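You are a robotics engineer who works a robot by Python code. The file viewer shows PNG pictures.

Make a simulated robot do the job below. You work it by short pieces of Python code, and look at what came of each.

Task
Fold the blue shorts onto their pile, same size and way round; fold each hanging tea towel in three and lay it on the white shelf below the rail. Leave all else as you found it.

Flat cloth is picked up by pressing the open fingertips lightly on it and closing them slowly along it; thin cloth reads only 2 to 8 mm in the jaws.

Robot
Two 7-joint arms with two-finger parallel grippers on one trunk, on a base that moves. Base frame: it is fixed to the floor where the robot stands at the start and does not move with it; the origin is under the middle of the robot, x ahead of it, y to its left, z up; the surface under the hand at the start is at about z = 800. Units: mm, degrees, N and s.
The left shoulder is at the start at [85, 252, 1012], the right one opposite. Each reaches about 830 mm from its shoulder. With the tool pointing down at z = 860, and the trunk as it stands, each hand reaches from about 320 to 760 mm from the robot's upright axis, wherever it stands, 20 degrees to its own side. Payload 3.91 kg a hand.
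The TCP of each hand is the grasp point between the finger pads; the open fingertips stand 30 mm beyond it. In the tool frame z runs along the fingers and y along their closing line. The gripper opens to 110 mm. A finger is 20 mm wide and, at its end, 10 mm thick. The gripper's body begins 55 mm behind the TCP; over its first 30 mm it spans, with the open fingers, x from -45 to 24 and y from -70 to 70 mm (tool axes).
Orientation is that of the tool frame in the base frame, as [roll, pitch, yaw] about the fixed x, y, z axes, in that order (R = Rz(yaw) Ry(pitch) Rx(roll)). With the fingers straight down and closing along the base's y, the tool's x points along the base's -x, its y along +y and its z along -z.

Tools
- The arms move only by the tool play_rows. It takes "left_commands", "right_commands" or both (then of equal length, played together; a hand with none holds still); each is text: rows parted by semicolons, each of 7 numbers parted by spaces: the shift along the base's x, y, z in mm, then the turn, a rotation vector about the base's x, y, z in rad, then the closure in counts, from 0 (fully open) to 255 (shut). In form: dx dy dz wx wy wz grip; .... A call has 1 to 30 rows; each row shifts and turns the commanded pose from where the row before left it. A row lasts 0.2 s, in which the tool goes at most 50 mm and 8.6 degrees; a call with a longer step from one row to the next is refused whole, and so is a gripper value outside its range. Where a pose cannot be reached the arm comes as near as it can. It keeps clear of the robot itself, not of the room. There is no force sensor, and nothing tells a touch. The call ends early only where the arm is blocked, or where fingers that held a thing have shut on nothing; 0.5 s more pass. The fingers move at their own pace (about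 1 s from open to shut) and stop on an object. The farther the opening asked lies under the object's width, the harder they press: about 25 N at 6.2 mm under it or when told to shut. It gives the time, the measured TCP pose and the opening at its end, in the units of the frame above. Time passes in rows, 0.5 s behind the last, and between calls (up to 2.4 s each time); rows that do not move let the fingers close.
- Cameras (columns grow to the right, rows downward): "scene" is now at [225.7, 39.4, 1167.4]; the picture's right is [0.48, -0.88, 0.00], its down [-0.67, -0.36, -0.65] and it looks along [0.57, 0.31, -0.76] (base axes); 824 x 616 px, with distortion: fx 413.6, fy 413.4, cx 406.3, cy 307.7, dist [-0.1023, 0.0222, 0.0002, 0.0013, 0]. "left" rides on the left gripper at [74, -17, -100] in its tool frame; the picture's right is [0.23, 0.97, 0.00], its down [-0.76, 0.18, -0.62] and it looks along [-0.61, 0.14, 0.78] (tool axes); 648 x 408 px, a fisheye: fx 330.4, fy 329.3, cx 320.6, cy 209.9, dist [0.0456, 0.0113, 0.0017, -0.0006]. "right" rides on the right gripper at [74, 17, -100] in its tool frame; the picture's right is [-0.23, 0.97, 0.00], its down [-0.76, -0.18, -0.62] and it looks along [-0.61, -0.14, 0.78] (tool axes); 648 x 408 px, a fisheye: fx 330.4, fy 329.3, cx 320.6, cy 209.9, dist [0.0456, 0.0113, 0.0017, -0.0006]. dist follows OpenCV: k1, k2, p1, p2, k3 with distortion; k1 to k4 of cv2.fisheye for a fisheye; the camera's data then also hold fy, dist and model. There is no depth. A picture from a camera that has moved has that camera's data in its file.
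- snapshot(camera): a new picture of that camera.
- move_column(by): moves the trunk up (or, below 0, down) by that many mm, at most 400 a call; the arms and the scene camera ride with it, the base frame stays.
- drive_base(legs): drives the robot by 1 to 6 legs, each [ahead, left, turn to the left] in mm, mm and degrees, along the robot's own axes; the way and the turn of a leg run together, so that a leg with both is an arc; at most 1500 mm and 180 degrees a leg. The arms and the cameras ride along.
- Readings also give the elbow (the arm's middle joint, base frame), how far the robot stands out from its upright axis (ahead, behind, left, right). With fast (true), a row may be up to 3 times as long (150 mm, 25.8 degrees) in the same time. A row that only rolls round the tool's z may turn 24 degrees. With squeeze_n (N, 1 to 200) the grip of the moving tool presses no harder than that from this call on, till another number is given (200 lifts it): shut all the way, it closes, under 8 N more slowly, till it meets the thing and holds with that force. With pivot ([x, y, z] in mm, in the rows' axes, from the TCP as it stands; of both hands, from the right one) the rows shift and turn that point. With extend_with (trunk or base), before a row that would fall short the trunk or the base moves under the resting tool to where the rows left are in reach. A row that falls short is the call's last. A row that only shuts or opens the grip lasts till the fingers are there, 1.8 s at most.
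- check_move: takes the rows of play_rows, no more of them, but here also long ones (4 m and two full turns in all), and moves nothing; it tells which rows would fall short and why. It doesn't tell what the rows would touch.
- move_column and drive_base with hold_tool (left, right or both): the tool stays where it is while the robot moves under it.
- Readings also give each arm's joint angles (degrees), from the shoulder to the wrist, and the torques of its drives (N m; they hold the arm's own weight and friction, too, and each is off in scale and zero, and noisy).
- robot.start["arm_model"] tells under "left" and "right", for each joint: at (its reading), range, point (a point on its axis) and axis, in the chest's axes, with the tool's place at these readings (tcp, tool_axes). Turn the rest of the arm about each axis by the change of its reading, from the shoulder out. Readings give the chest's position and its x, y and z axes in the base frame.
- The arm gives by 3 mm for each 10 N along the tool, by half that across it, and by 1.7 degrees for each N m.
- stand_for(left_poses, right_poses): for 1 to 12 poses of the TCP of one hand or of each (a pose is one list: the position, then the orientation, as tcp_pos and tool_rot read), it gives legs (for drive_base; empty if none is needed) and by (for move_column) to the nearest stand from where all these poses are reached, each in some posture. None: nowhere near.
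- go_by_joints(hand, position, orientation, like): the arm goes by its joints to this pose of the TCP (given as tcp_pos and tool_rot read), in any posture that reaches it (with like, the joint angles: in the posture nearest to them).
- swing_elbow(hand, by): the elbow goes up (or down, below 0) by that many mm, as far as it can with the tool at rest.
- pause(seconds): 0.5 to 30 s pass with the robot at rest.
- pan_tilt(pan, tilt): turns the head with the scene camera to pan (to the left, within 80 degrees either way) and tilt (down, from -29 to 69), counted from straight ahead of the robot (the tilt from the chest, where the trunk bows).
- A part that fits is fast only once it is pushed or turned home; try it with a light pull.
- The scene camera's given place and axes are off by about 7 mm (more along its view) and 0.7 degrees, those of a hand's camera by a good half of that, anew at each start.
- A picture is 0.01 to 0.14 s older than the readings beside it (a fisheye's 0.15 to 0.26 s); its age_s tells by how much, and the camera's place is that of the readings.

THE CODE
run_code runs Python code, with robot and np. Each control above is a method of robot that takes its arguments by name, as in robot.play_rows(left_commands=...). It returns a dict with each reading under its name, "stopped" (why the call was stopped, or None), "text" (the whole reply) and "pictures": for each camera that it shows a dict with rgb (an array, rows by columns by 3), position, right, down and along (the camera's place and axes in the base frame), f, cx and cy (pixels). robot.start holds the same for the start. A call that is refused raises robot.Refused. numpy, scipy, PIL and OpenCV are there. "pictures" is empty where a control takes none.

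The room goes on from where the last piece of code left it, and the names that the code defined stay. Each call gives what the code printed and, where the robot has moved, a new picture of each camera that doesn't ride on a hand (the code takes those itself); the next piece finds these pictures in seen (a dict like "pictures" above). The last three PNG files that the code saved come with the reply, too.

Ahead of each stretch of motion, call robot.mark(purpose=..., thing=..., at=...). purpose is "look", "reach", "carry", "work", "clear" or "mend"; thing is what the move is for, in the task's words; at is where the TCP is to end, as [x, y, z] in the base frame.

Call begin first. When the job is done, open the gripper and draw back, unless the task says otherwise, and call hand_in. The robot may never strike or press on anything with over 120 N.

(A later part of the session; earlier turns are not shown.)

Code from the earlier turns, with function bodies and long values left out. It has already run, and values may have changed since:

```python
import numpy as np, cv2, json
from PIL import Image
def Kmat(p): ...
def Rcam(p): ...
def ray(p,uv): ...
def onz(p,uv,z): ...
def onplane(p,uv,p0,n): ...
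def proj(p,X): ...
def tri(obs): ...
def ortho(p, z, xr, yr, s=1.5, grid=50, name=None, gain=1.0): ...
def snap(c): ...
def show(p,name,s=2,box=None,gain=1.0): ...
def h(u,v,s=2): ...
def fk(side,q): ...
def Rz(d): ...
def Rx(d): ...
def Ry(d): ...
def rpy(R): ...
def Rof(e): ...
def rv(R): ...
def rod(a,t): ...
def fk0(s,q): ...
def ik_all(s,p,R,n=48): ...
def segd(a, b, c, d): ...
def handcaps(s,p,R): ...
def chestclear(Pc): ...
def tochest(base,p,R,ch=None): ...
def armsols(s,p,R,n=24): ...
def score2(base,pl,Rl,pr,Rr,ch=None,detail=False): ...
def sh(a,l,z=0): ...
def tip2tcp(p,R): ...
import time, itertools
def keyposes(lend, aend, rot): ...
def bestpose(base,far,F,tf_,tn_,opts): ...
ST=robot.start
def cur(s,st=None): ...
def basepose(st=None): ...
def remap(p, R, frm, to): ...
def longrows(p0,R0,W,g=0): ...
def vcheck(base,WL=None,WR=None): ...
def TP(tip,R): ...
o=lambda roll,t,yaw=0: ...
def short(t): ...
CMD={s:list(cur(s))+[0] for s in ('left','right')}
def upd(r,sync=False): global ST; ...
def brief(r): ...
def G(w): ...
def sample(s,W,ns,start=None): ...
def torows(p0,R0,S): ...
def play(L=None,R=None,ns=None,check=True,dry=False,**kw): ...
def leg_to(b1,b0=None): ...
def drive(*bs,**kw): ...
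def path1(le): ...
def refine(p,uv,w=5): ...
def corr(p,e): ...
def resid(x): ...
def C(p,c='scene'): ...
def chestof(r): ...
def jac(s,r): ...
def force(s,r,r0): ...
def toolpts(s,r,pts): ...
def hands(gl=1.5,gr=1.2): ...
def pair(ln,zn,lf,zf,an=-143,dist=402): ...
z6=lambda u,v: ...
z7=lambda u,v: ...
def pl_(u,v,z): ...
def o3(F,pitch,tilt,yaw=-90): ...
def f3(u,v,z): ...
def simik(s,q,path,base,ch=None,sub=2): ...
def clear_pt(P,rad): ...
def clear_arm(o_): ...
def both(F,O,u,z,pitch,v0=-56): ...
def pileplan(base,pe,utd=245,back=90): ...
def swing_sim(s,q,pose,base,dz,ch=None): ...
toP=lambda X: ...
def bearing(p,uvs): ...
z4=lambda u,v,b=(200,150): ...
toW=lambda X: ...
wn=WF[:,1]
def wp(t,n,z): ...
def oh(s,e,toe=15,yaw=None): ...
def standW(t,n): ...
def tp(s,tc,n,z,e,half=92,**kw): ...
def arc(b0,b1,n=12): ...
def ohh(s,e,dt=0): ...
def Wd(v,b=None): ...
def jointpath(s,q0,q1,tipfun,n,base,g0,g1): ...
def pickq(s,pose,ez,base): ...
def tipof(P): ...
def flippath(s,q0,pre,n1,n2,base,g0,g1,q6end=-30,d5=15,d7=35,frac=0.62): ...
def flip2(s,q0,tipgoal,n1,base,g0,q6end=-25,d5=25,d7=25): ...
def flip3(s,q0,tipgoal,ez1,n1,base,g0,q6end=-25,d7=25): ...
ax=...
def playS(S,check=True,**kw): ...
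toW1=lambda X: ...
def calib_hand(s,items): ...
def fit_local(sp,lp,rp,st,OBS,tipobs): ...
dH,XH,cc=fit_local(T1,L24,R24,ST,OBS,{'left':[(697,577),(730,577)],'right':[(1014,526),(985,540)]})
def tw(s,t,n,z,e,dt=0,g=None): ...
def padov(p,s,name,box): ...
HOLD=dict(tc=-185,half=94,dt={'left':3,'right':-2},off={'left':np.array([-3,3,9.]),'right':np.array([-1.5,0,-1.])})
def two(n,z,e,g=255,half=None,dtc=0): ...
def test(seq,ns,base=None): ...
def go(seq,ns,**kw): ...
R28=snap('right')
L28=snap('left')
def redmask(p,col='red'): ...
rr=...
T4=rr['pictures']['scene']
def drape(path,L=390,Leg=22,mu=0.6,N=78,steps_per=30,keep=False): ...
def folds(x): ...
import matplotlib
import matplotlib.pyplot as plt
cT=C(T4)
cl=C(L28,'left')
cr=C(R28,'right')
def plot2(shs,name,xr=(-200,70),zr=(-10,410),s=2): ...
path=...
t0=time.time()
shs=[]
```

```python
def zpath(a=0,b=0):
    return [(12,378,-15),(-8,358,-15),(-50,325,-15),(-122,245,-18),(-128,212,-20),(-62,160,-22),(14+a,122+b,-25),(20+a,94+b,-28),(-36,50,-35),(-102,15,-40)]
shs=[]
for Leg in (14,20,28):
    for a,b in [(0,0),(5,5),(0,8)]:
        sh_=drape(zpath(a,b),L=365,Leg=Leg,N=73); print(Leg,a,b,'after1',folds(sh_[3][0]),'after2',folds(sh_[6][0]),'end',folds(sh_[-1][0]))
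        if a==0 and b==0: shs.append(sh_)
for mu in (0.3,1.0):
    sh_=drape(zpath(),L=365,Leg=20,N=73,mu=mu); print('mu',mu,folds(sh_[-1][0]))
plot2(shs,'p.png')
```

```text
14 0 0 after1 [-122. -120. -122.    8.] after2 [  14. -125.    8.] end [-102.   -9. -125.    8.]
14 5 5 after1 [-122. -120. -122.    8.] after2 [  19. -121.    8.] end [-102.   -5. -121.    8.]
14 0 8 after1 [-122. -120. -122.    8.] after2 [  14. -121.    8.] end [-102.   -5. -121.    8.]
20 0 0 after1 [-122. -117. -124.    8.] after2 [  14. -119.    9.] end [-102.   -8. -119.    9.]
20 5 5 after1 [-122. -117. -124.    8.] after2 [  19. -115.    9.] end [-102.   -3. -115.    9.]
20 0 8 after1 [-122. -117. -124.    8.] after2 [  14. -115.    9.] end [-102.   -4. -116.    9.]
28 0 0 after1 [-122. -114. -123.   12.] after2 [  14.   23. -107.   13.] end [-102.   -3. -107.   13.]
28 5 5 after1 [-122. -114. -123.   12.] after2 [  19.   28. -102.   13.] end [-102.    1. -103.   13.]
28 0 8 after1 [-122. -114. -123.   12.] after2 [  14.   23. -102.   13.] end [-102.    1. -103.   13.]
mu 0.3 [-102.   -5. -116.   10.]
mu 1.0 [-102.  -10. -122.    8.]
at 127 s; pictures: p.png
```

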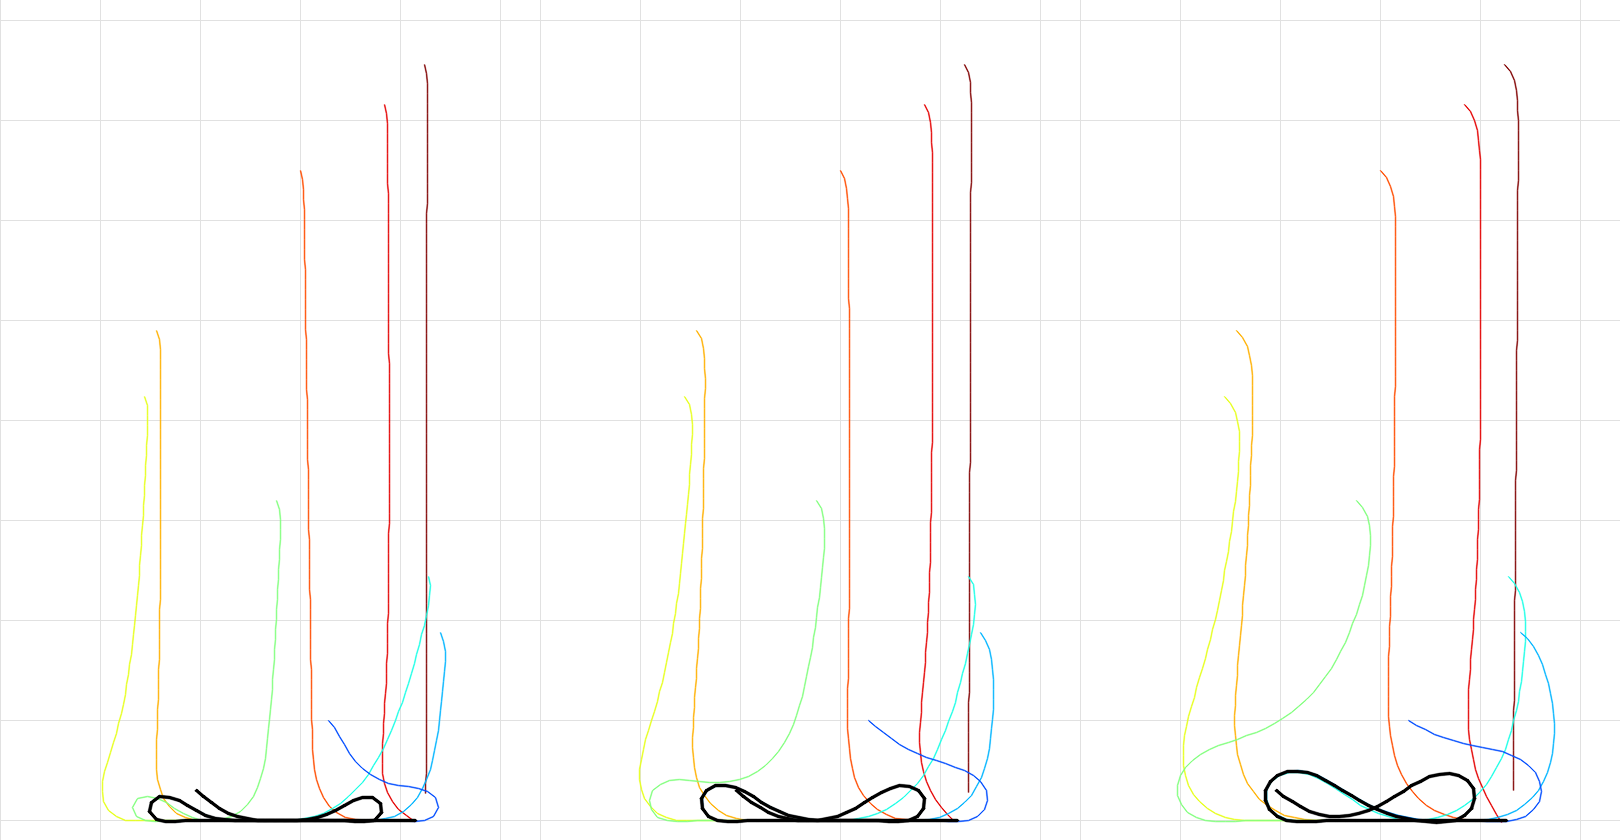

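```python
ZS=775; N0=-125
HOLD['half']=96.5; HOLD['off']['left']=np.array([-3,3,3.])
zz=lambda x,z,e:(N0+x,ZS+z,e)
test([zz(12,385,-15),zz(-122,245,-18),zz(25,120,-25),zz(-90,18,-40)],[14,8,8,8])
robot.mark(purpose='carry',thing='red tea towel over the white shelf',at=[float(v) for v in two(*zz(14,385,-15))[0][0]])
r=go([zz(14,386,-15)],[16])
if r:
    robot.mark(purpose='work',thing='fold the red tea towel in three',at=[float(v) for v in two(*zz(-122,245,-18))[0][0]])
    r=go([zz(-8,360,-15),zz(-50,325,-15),zz(-122,245,-18)],[3,3,6])
    T5=snap('scene'); show(T5,'s.png',gain=1.3); L29,R29=hands(1.2,1.1)
```

```text
every row is in reach
left lim 15 elbows [[-539, -505, 1091], [-623, -509, 1014], [-558, -499, 972], [-606, -515, 931]]
right lim 11 elbows [[79, -584, 1107], [198, -642, 1041], [90, -573, 1005], [158, -610, 981]]
t 130.3 stopped None base [51.4, -61.3, 87.9] chest [55.4, 10.3, 1023.4]
left [-9.8, 742.8, 1170.8] [104.5, 2.9, 172.5] w 1.9 tip [  -5.6  771.5 1163.3] err [-0.8  0.1 -0.8] q [136.9, 13.3, -70.4, 59.5, 38.2, -56.9, -40.6] elbow [-231.1, 359.9, 1089.9]
right [197.8, 754.9, 1167.9] [-104.8, 3.1, 17.0] w 1.9 tip [ 188.9  782.5 1160.2] err [-0.4 -0.1  0.3] q [138.3, 16.5, -73.6, 51.7, 63.4, -41.6, -63.8] elbow [387.9, 329.9, 1094.9]
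["left joints allow a turn about the tool's z of: [150.0, -250.0]", "right joints allow a turn about the tool's z of: [270.0, -110.0]"]
t 133.3 stopped None base [51.4, -61.3, 87.9] chest [55.3, 9.5, 1025.4]
left [0.7, 607.3, 1031.8] [107.5, 3.7, 172.7] w 1.9 tip [   4.9  635.6 1022.8] err [-0.3 -0.2 -0.3] q [122.8, 28.0, -74.3, 106.1, 24.1, -77.8, -15.9] elbow [-314.0, 349.1, 1010.0]
right [208.6, 619.9, 1029.1] [-107.7, 3.8, 16.4] w 1.9 tip [ 200.   647.1 1020. ] err [0.5 0.1 1.1] q [123.6, 40.4, -75.6, 104.5, 36.6, -53.5, -28.4] elbow [513.0, 280.1, 1014.9]
["left joints allow a turn about the tool's z of: [200.0, -220.0]", "right joints allow a turn about the tool's z of: [270.0, -200.0]"]
at 134 s; pictures: scene, s.png, l.png, r.png
```

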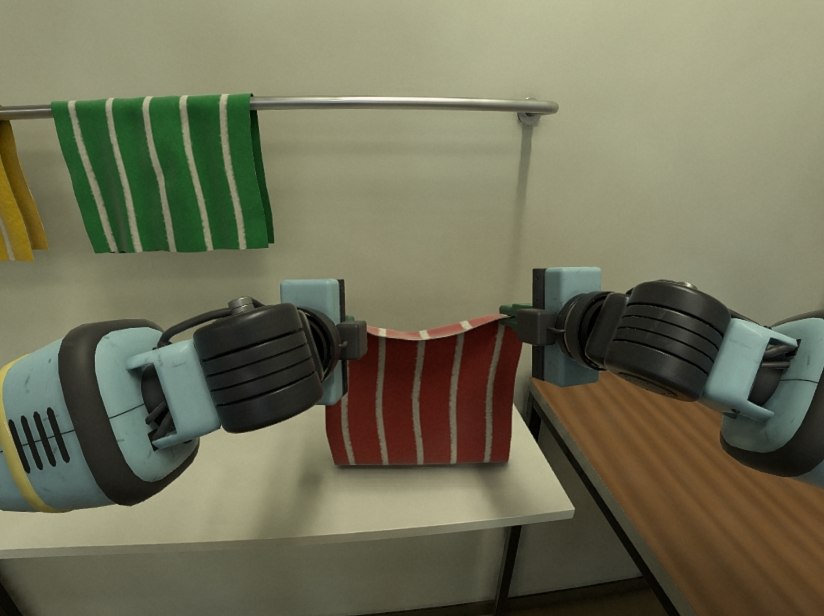

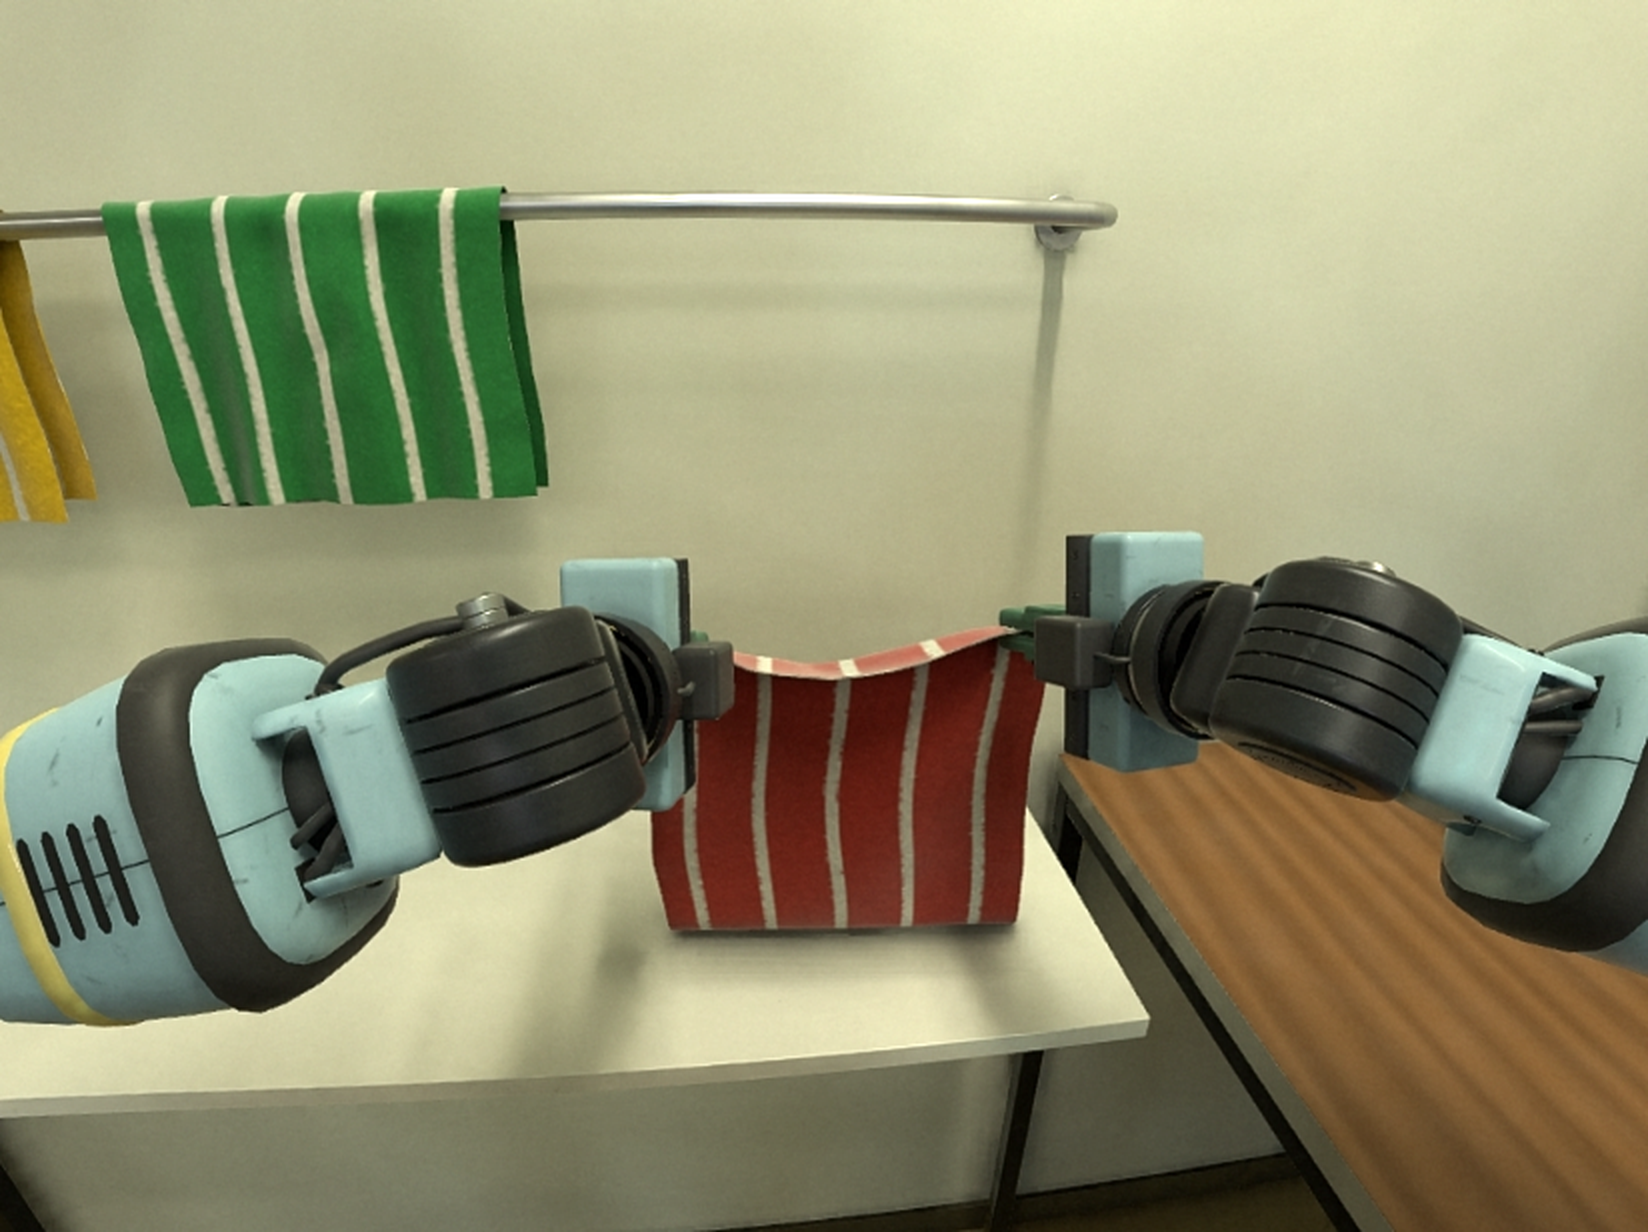

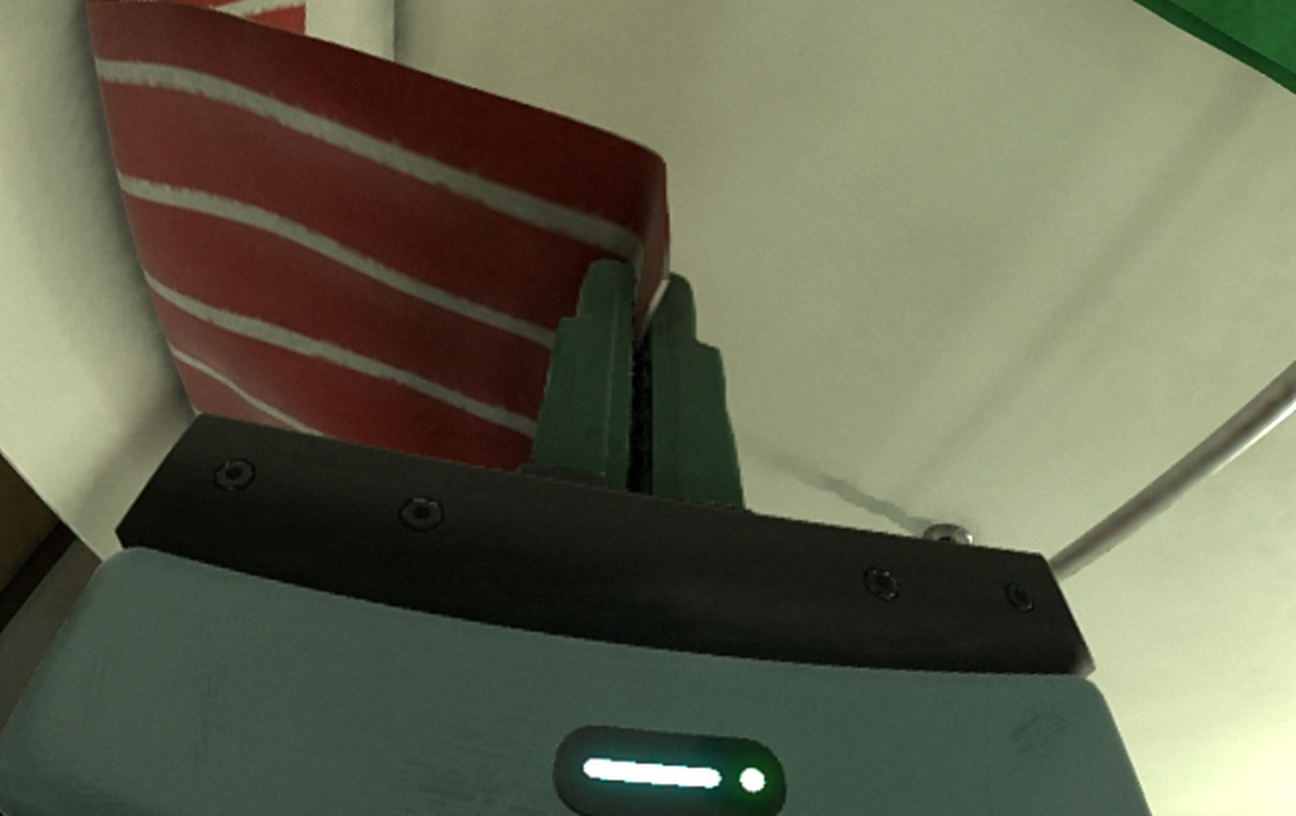

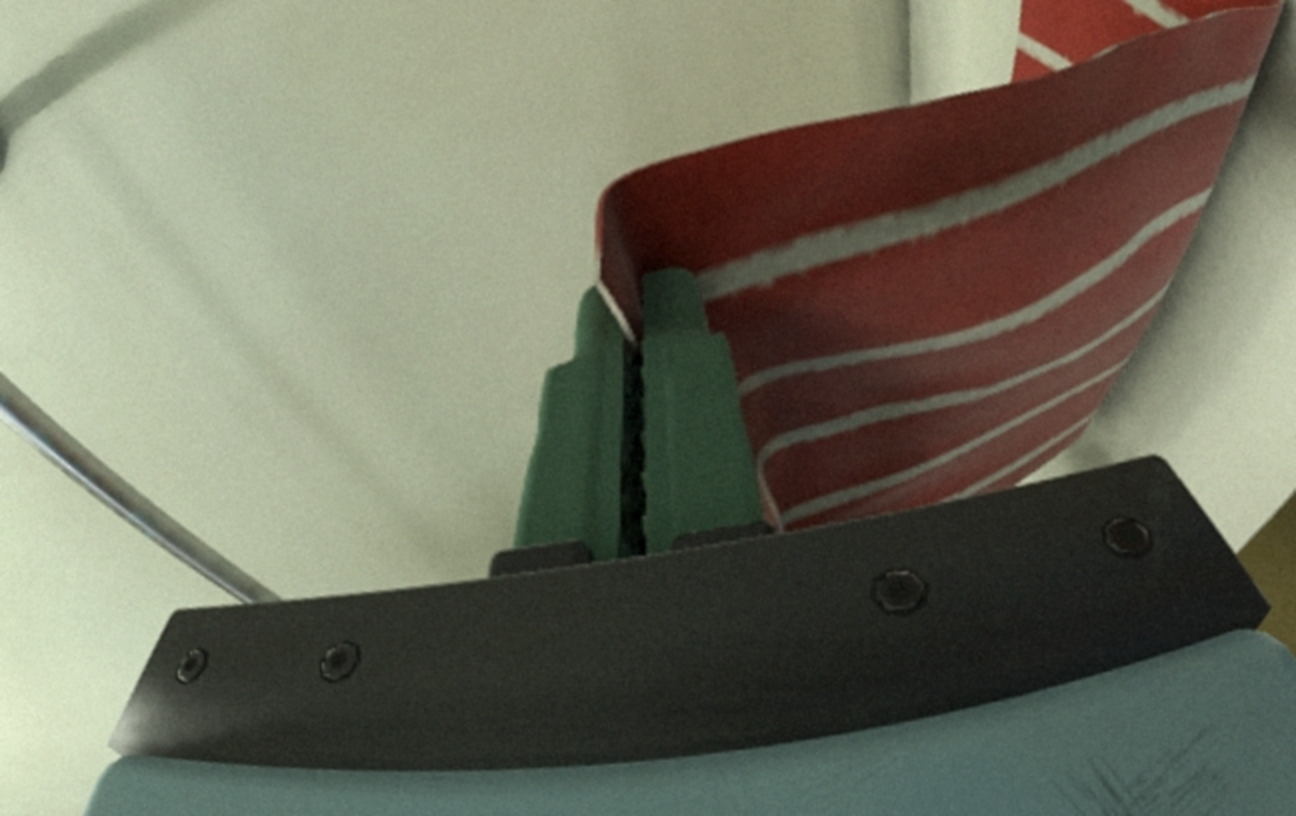

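```python
def onshelf(p,s,px,z=ZS+2):
    c=C(p,s)
    if s!='scene': c['position']=c['position']+dH[s]
    return toW(onz(c,[h(*u) for u in px],z))[:,:2].tolist()
print('end L',onshelf(L29,'left',[(305,5),(305,33)]),'wall',onshelf(L29,'left',[(395,20),(395,55)]))
print('end R',onshelf(R29,'right',[(1021,3),(1013,80)]),'wall',onshelf(R29,'right',[(909,10),(911,95)]))
print('bend',onshelf(T5,'scene',[(671,930),(845,928),(1017,922)],ZS+8),onshelf(L29,'left',[(90,10),(145,272)],ZS+15),onshelf(R29,'right',[(1278,8),(1168,287)],ZS+15))
print('shelf front',onshelf(T5,'scene',[(500,1078),(1149,1019)],ZS),onshelf(L29,'left',[(0,452),(60,520)],ZS),onshelf(R29,'right',[(1290,492),(1240,550)],ZS))
```

```text
end L [[-265.0, -101.0], [-250.0, -102.0]] wall [[-235.0, -23.0], [-211.0, -22.0]]
end R [[-107.0, -115.0], [-149.0, -115.0]] wall [[-136.0, -28.0], [-192.0, -30.0]]
bend [[-313.0, -227.0], [-187.0, -236.0], [-59.0, -244.0]] [[-305.0, -227.0], [-187.0, -235.0]] [[-62.0, -245.0], [-192.0, -240.0]]
shelf front [[-413.0, -340.0], [3.0, -335.0]] [[-153.0, -332.0], [-94.0, -331.0]] [[-244.0, -336.0], [-297.0, -339.0]]
at 134 s; pictures: none, as the robot has not moved
```

```python
print(HOLD)
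print({k:(np.round(toW1(v[0]),1),v[2]) for k,v in CMD.items()})
```

```text
{'tc': -185, 'half': 96.5, 'dt': {'left': 3, 'right': -2}, 'off': {'left': array([-3.,  3.,  3.]), 'right': array([-1.5,  0. , -1. ])}}
{'left': (array([-290.7, -271.9, 1032.1]), 255), 'right': (array([ -83.3, -274.8, 1028. ]), 255)}
at 134 s; pictures: none, as the robot has not moved
```

```python
sp=snap('scene'); show(sp,'s.png',s=1.5)
lp,rp=hands()
```

```text
at 134 s; pictures: s.png, l.png, r.png
```

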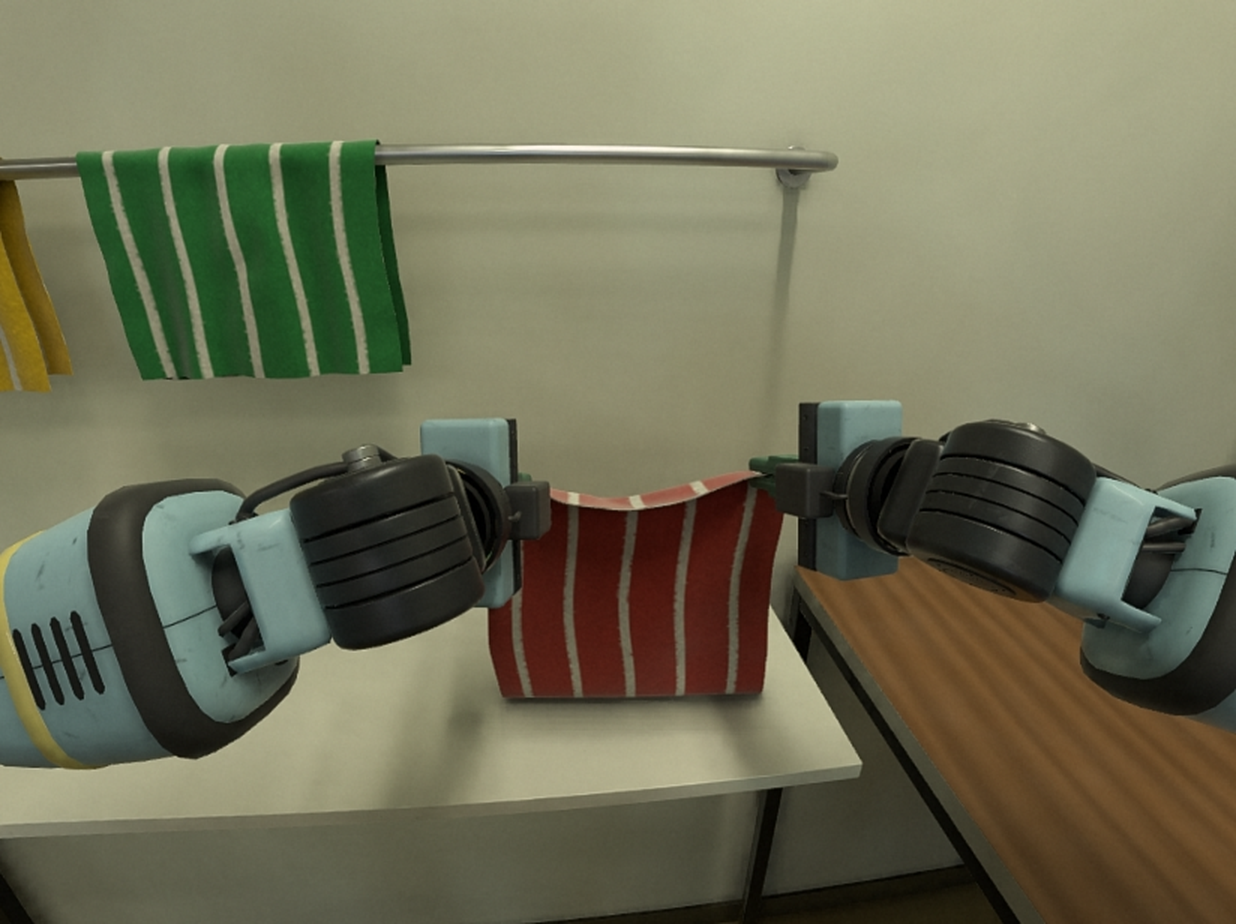

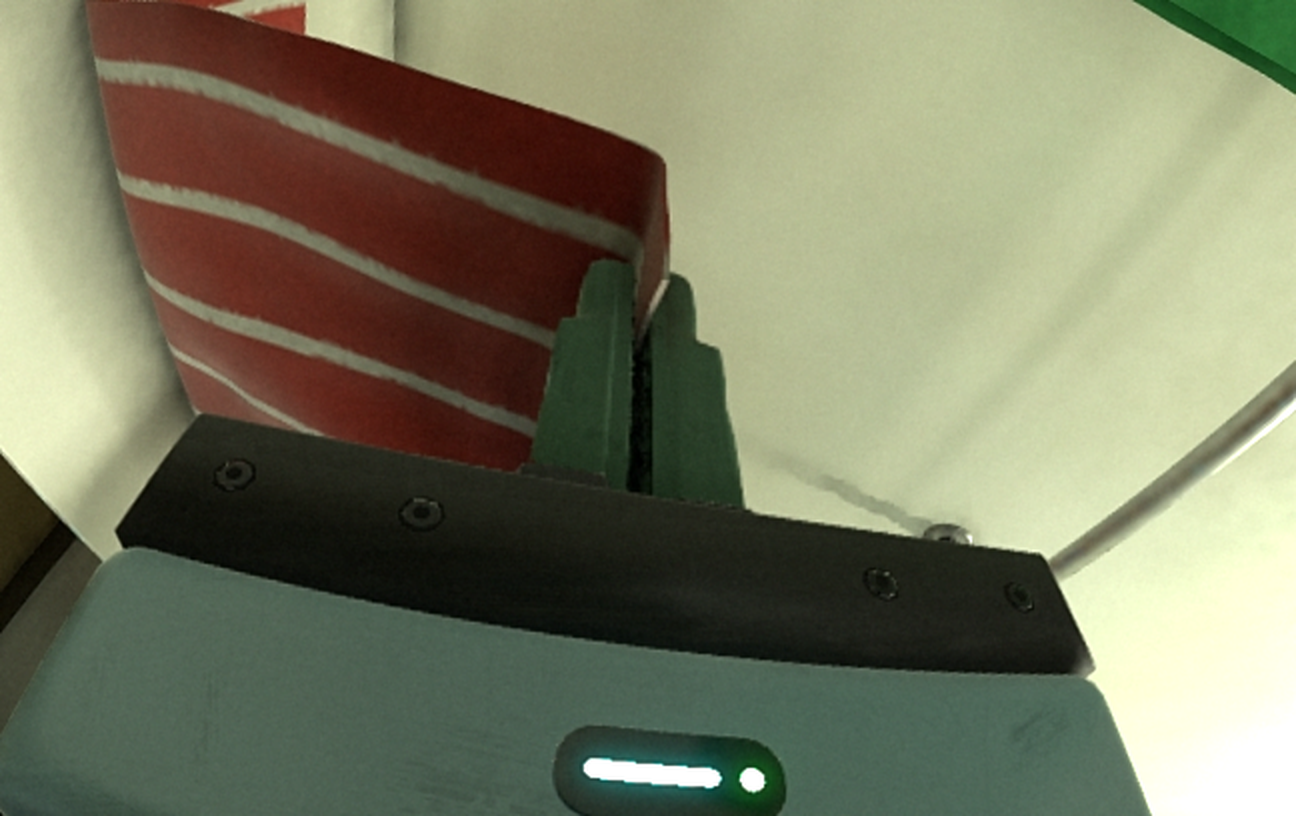

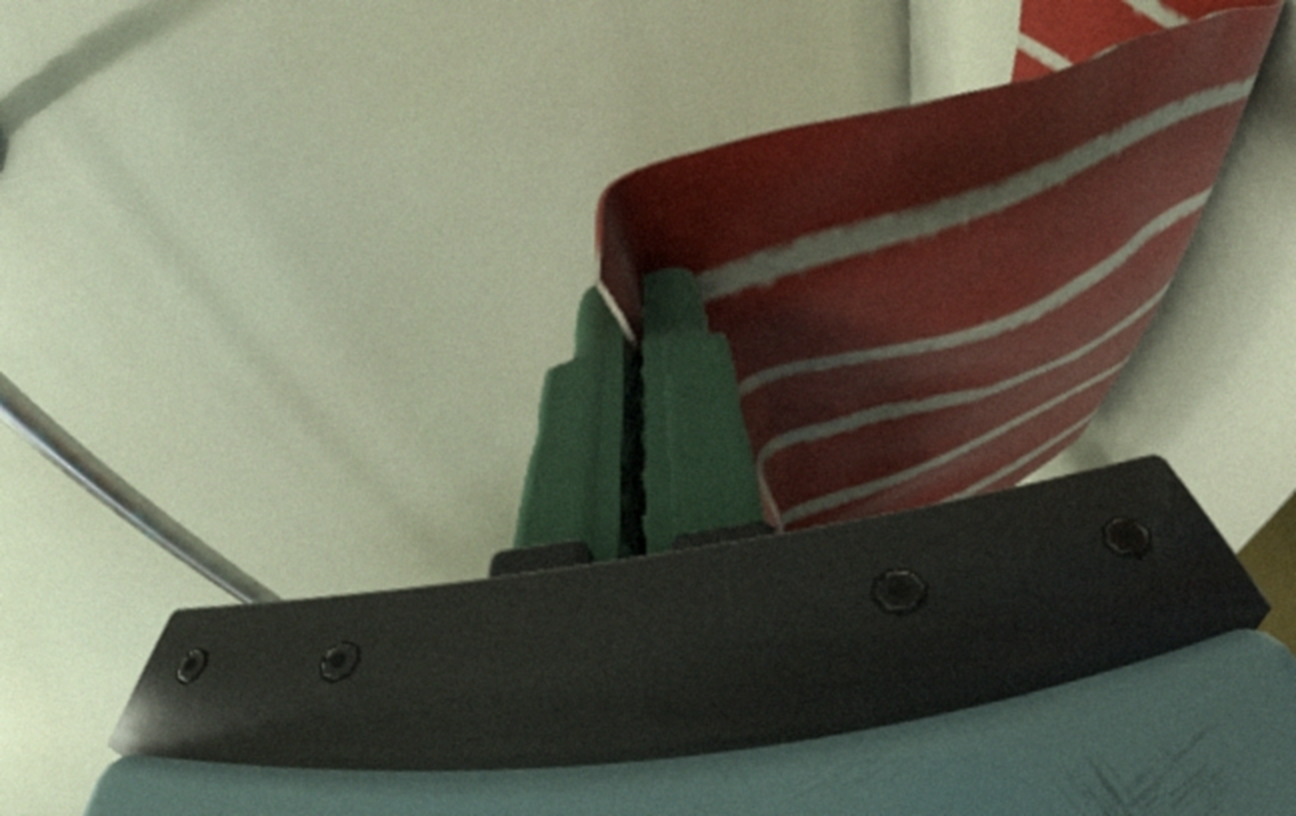

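```python
xe=-110
HOLD['off']['left']=np.array([-3.,7.,6.])
seq=[(xe-134,ZS+212,-20),(xe-70,ZS+163,-22),(xe+11,ZS+128,-25)]
test(seq,[3,5,6])
```

```text
every row is in reach
left lim 38 elbows [[-622, -509, 997], [-604, -506, 978], [-554, -499, 976]]
right lim 40 elbows [[194, -637, 1000], [160, -611, 984], [88, -573, 989]]
at 134 s; pictures: scene
```

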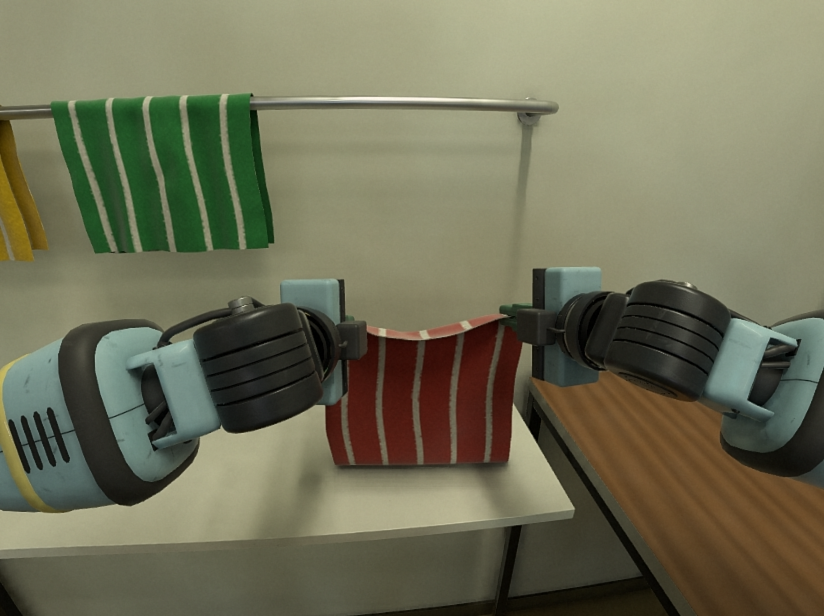

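```python
import time
t0=time.time()
for Leg in (18,22):
    path=[(14,386,-15),(-8,360,-15),(-50,325,-15),(-122,245,-18)]
    o=drape(path,L=368,Leg=Leg)
    x,z=o[-1]; print(Leg,'free end',x[-1]+N0,'bend min',x[(z<80)].min()+N0,'max',x[(z>80)].max()+N0)
    x_e=x[-1]
    p2=path+[(x_e-134,212,-20),(x_e-70,163,-22),(x_e+11,128,-25),(x_e+17,100,-28),(x_e-36,54,-35),(x_e-98,19,-40)]
    o=drape(p2,L=368,Leg=Leg)
    for k in range(3,len(o)): print(k,folds(o[k][0])-round(x_e))
print(time.time()-t0)
```

```text
18 free end -116.5709288262637 bend min -249.9772477588669 max -243.264878537065
3 [-130. -126. -133.    0.]
4 [-134. -159.    1.]
5 [ -70.  -66. -146.    1.]
6 [  11. -125.    1.]
7 [  17.   22. -125.    1.]
8 [ -36.   23. -125.    1.]
9 [ -98.   -6. -126.    1.]
22 free end -116.51829370560353 bend min -251.18523013854644 max -241.5553919762004
3 [-130. -125. -134.    0.]
4 [-134. -128. -160.    1.]
5 [ -70.  -64. -157.    1.]
6 [  11. -121.    1.]
7 [  17.   26. -121.    1.]
8 [ -36.   26. -122.    1.]
9 [ -98.   -5. -122.    1.]
1.590552806854248
at 134 s; pictures: none, as the robot has not moved
```

```python
robot.mark(purpose='work',thing='red tea towel',at=list(map(float,two(*seq[-1])[1][0])))
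r=go(seq,[3,5,6])
sp=snap('scene'); show(sp,'s.png',s=3,box=(250,300,660,600))
lp,rp=hands()
```

```text
t 137.5 stopped None base [51.4, -61.3, 87.9] chest [55.6, 10.0, 1023.6]
left [-10.6, 760.4, 921.7] [114.6, 5.1, 173.2] w 1.9 tip [ -6.3 787.4 909.3] err [-0.3 -0.   0.3] q [117.8, 16.4, -78.3, 63.8, 29.1, -48.7, -27.1] elbow [-247.9, 364.9, 976.2]
right [197.7, 769.0, 914.9] [-114.2, 5.4, 16.1] w 1.9 tip [189.  795.  902.7] err [0.5 0.3 0.5] q [120.8, 19.5, -84.9, 56.9, 53.3, -29.6, -49.3] elbow [403.8, 335.1, 990.9]
["left joints allow a turn about the tool's z of: [190.0, -250.0]", "right joints allow a turn about the tool's z of: [280.0, -200.0]"]
at 138 s; pictures: scene, s.png, l.png, r.png
```

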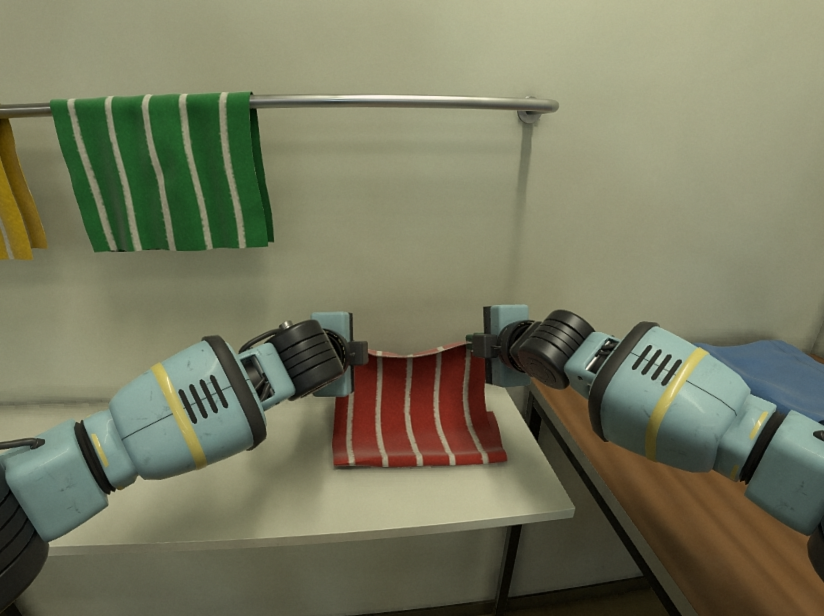

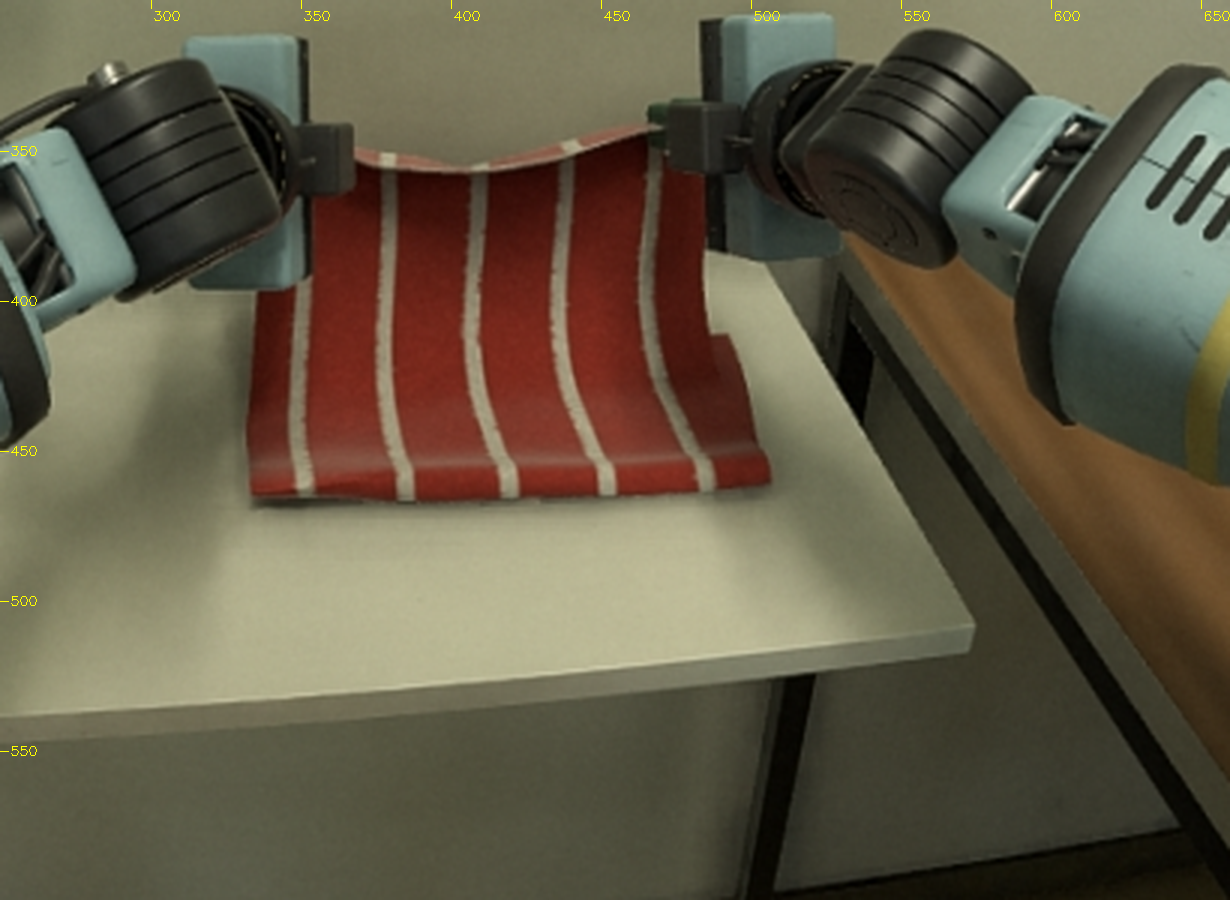

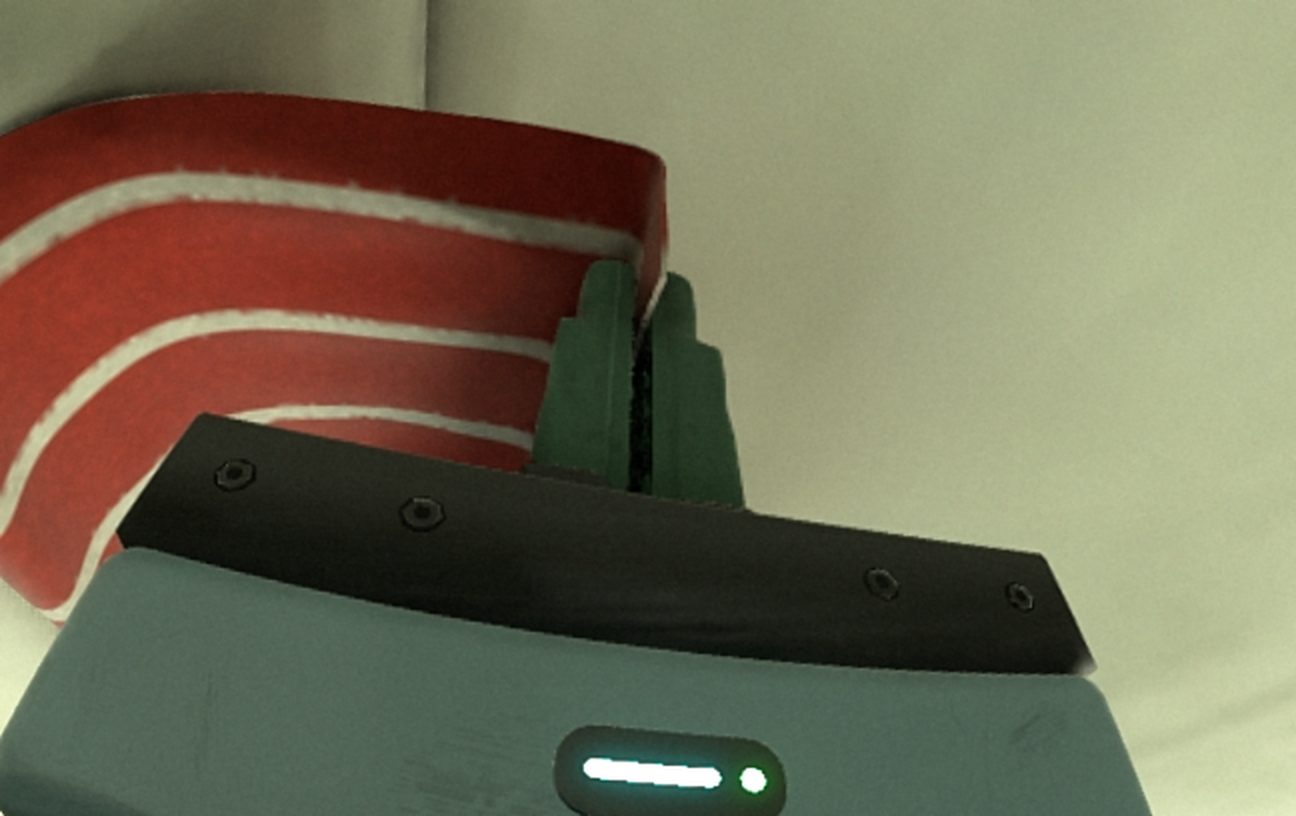

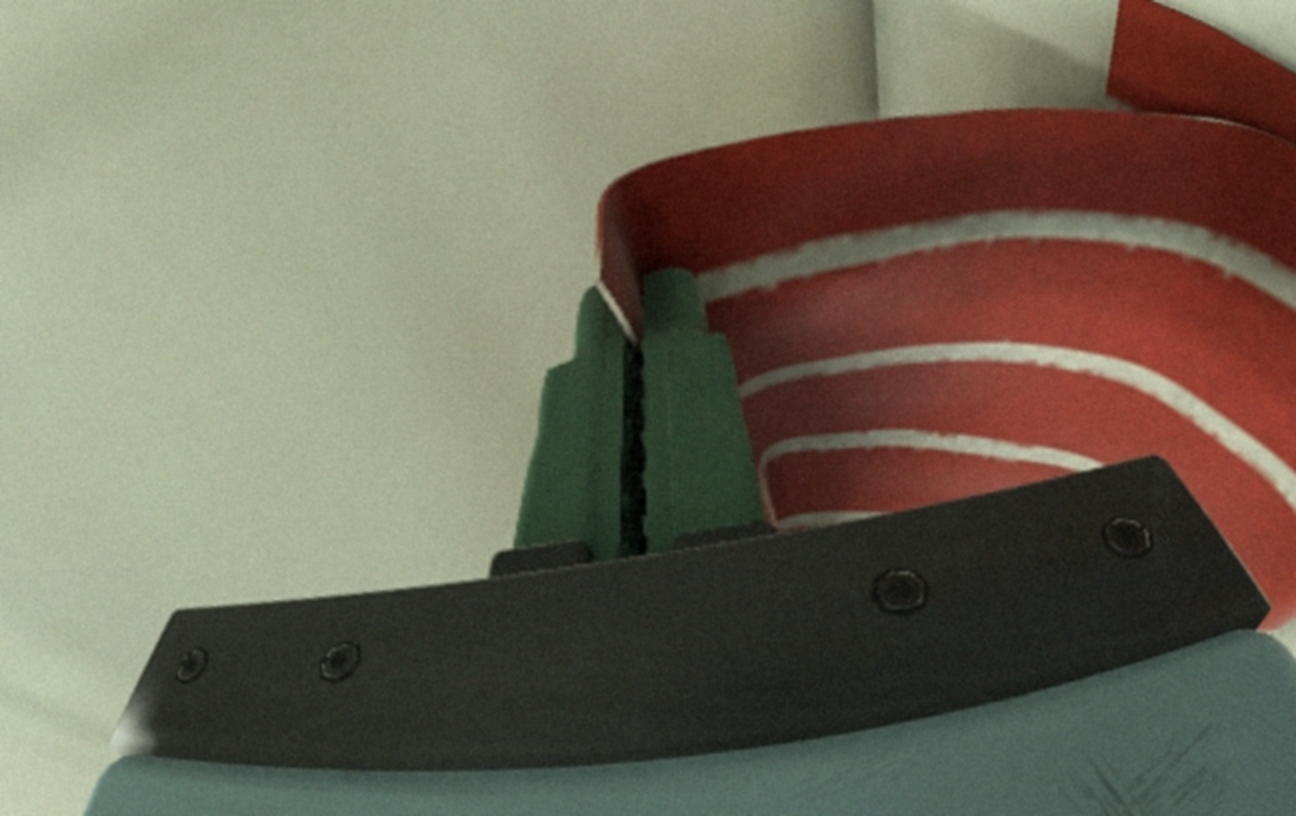

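```python
c=C(sp)
print('free R',toW(onz(c,[(492,411.3)],ZS+2)))
print('fold L,R z+5',toW(onz(c,[(333.3,465.5),(506.5,461)],ZS+5)))
print('fold mid',toW(onz(c,[(385,467),(419,467),(452,465.5),(485,464)],ZS+4)))
print('right cam free edge',onshelf(rp,'right',[(1107,95),(1119,0),(1153,0),(1296,70)]))
print('wall',onshelf(rp,'right',[(875,50)],ZS),onshelf(lp,'left',[(426,50)],ZS))
```

```text
free R [[ -47. -118.  777.]]
fold L,R z+5 [[-316. -227.  780.]
 [ -61. -242.  780.]]
fold mid [[-241. -235.  779.]
 [-192. -240.  779.]
 [-143. -242.  779.]
 [ -94. -244.  779.]]
right cam free edge [[-73.0, -117.0], [-48.0, -116.0], [-45.0, -124.0], [-47.0, -160.0]]
wall [[-91.0, -26.0]] [[-288.0, -27.0]]
at 138 s; pictures: none, as the robot has not moved
```

```python
HOLD['off']['left']=np.array([-3.,13.,9.])
HOLD['dt']={'left':4,'right':0}
seq=[(xe+17,ZS+100,-28,255,None,8),(xe-36,ZS+54,-35,255,None,6),(xe-98,ZS+20,-40,255,None,2)]
W=[two(*k) for k in seq]
print(vcheck(None,[w[0][:2] for w in W],[w[1][:2] for w in W])[:300])
for i,s in enumerate(('left','right')):
    x=simik(s,ST[s+'_joint angles'],sample(s,[w[i] for w in W],[3,5,6]),basepose(),sub=0)
    print(s,clear_arm(x)['lim'],toW(x[-1][1]).astype(int))
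    p,R=W[-1][i][:2]
    pts=np.array([[a,b,c_] for a in (-45,24) for b in (-72,72) for c_ in (-55,-85)]+[[10,11,30],[10,-11,30],[-10,11,30],[-10,-11,30]],float)
    print((toW((p+dH[s])+pts@R.T)[:,2]-ZS).round(0))
```

```text
every row is in reach
left 34 [-594 -511  936]
[ 24.  43. 134. 153.  15.  34. 125. 144.  27.  10.  29.  12.]
right 41 [ 157 -613  961]
[136. 155.  26.  45. 125. 143.  14.  33.  11.  28.  14.  31.]
at 138 s; pictures: scene
```

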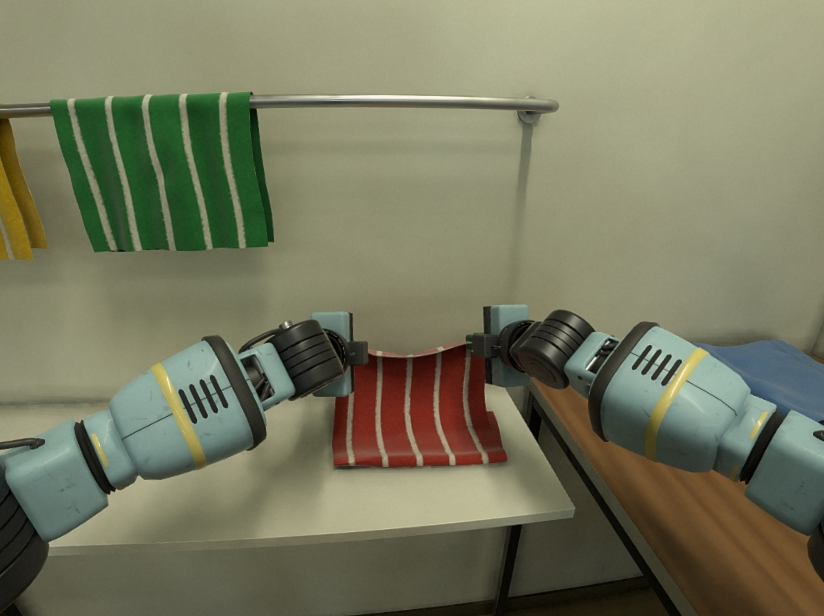

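```python
HOLD['dt']={'left':0.5,'right':-4.5}
robot.mark(purpose='work',thing='red tea towel',at=list(map(float,two(*seq[-1])[1][0])))
r=go(seq,[3,5,6])
sp=snap('scene'); show(sp,'s.png',s=3,box=(250,300,660,600))
lp,rp=hands()
```

```text
t 141.0 stopped None base [51.4, -61.3, 87.9] chest [55.5, 10.0, 1023.7]
left [-2.6, 661.8, 822.1] [129.0, 9.3, 173.1] w 1.9 tip [  3.2 684.6 803.5] err [-0.3 -0.3 -0.6] q [109.6, 24.8, -79.6, 85.6, 34.1, -59.7, -20.2] elbow [-296.0, 345.9, 934.1]
right [206.0, 664.1, 813.6] [-129.6, 6.7, 12.3] w 1.9 tip [198.9 686.2 794.6] err [0.4 0.1 0.6] q [114.5, 31.3, -87.3, 83.7, 46.2, -46.0, -33.4] elbow [467.1, 305.0, 959.1]
["left joints allow a turn about the tool's z of: [200.0, -250.0]", "right joints allow a turn about the tool's z of: [270.0, -190.0]"]
at 141 s; pictures: scene, s.png, l.png, r.png
```

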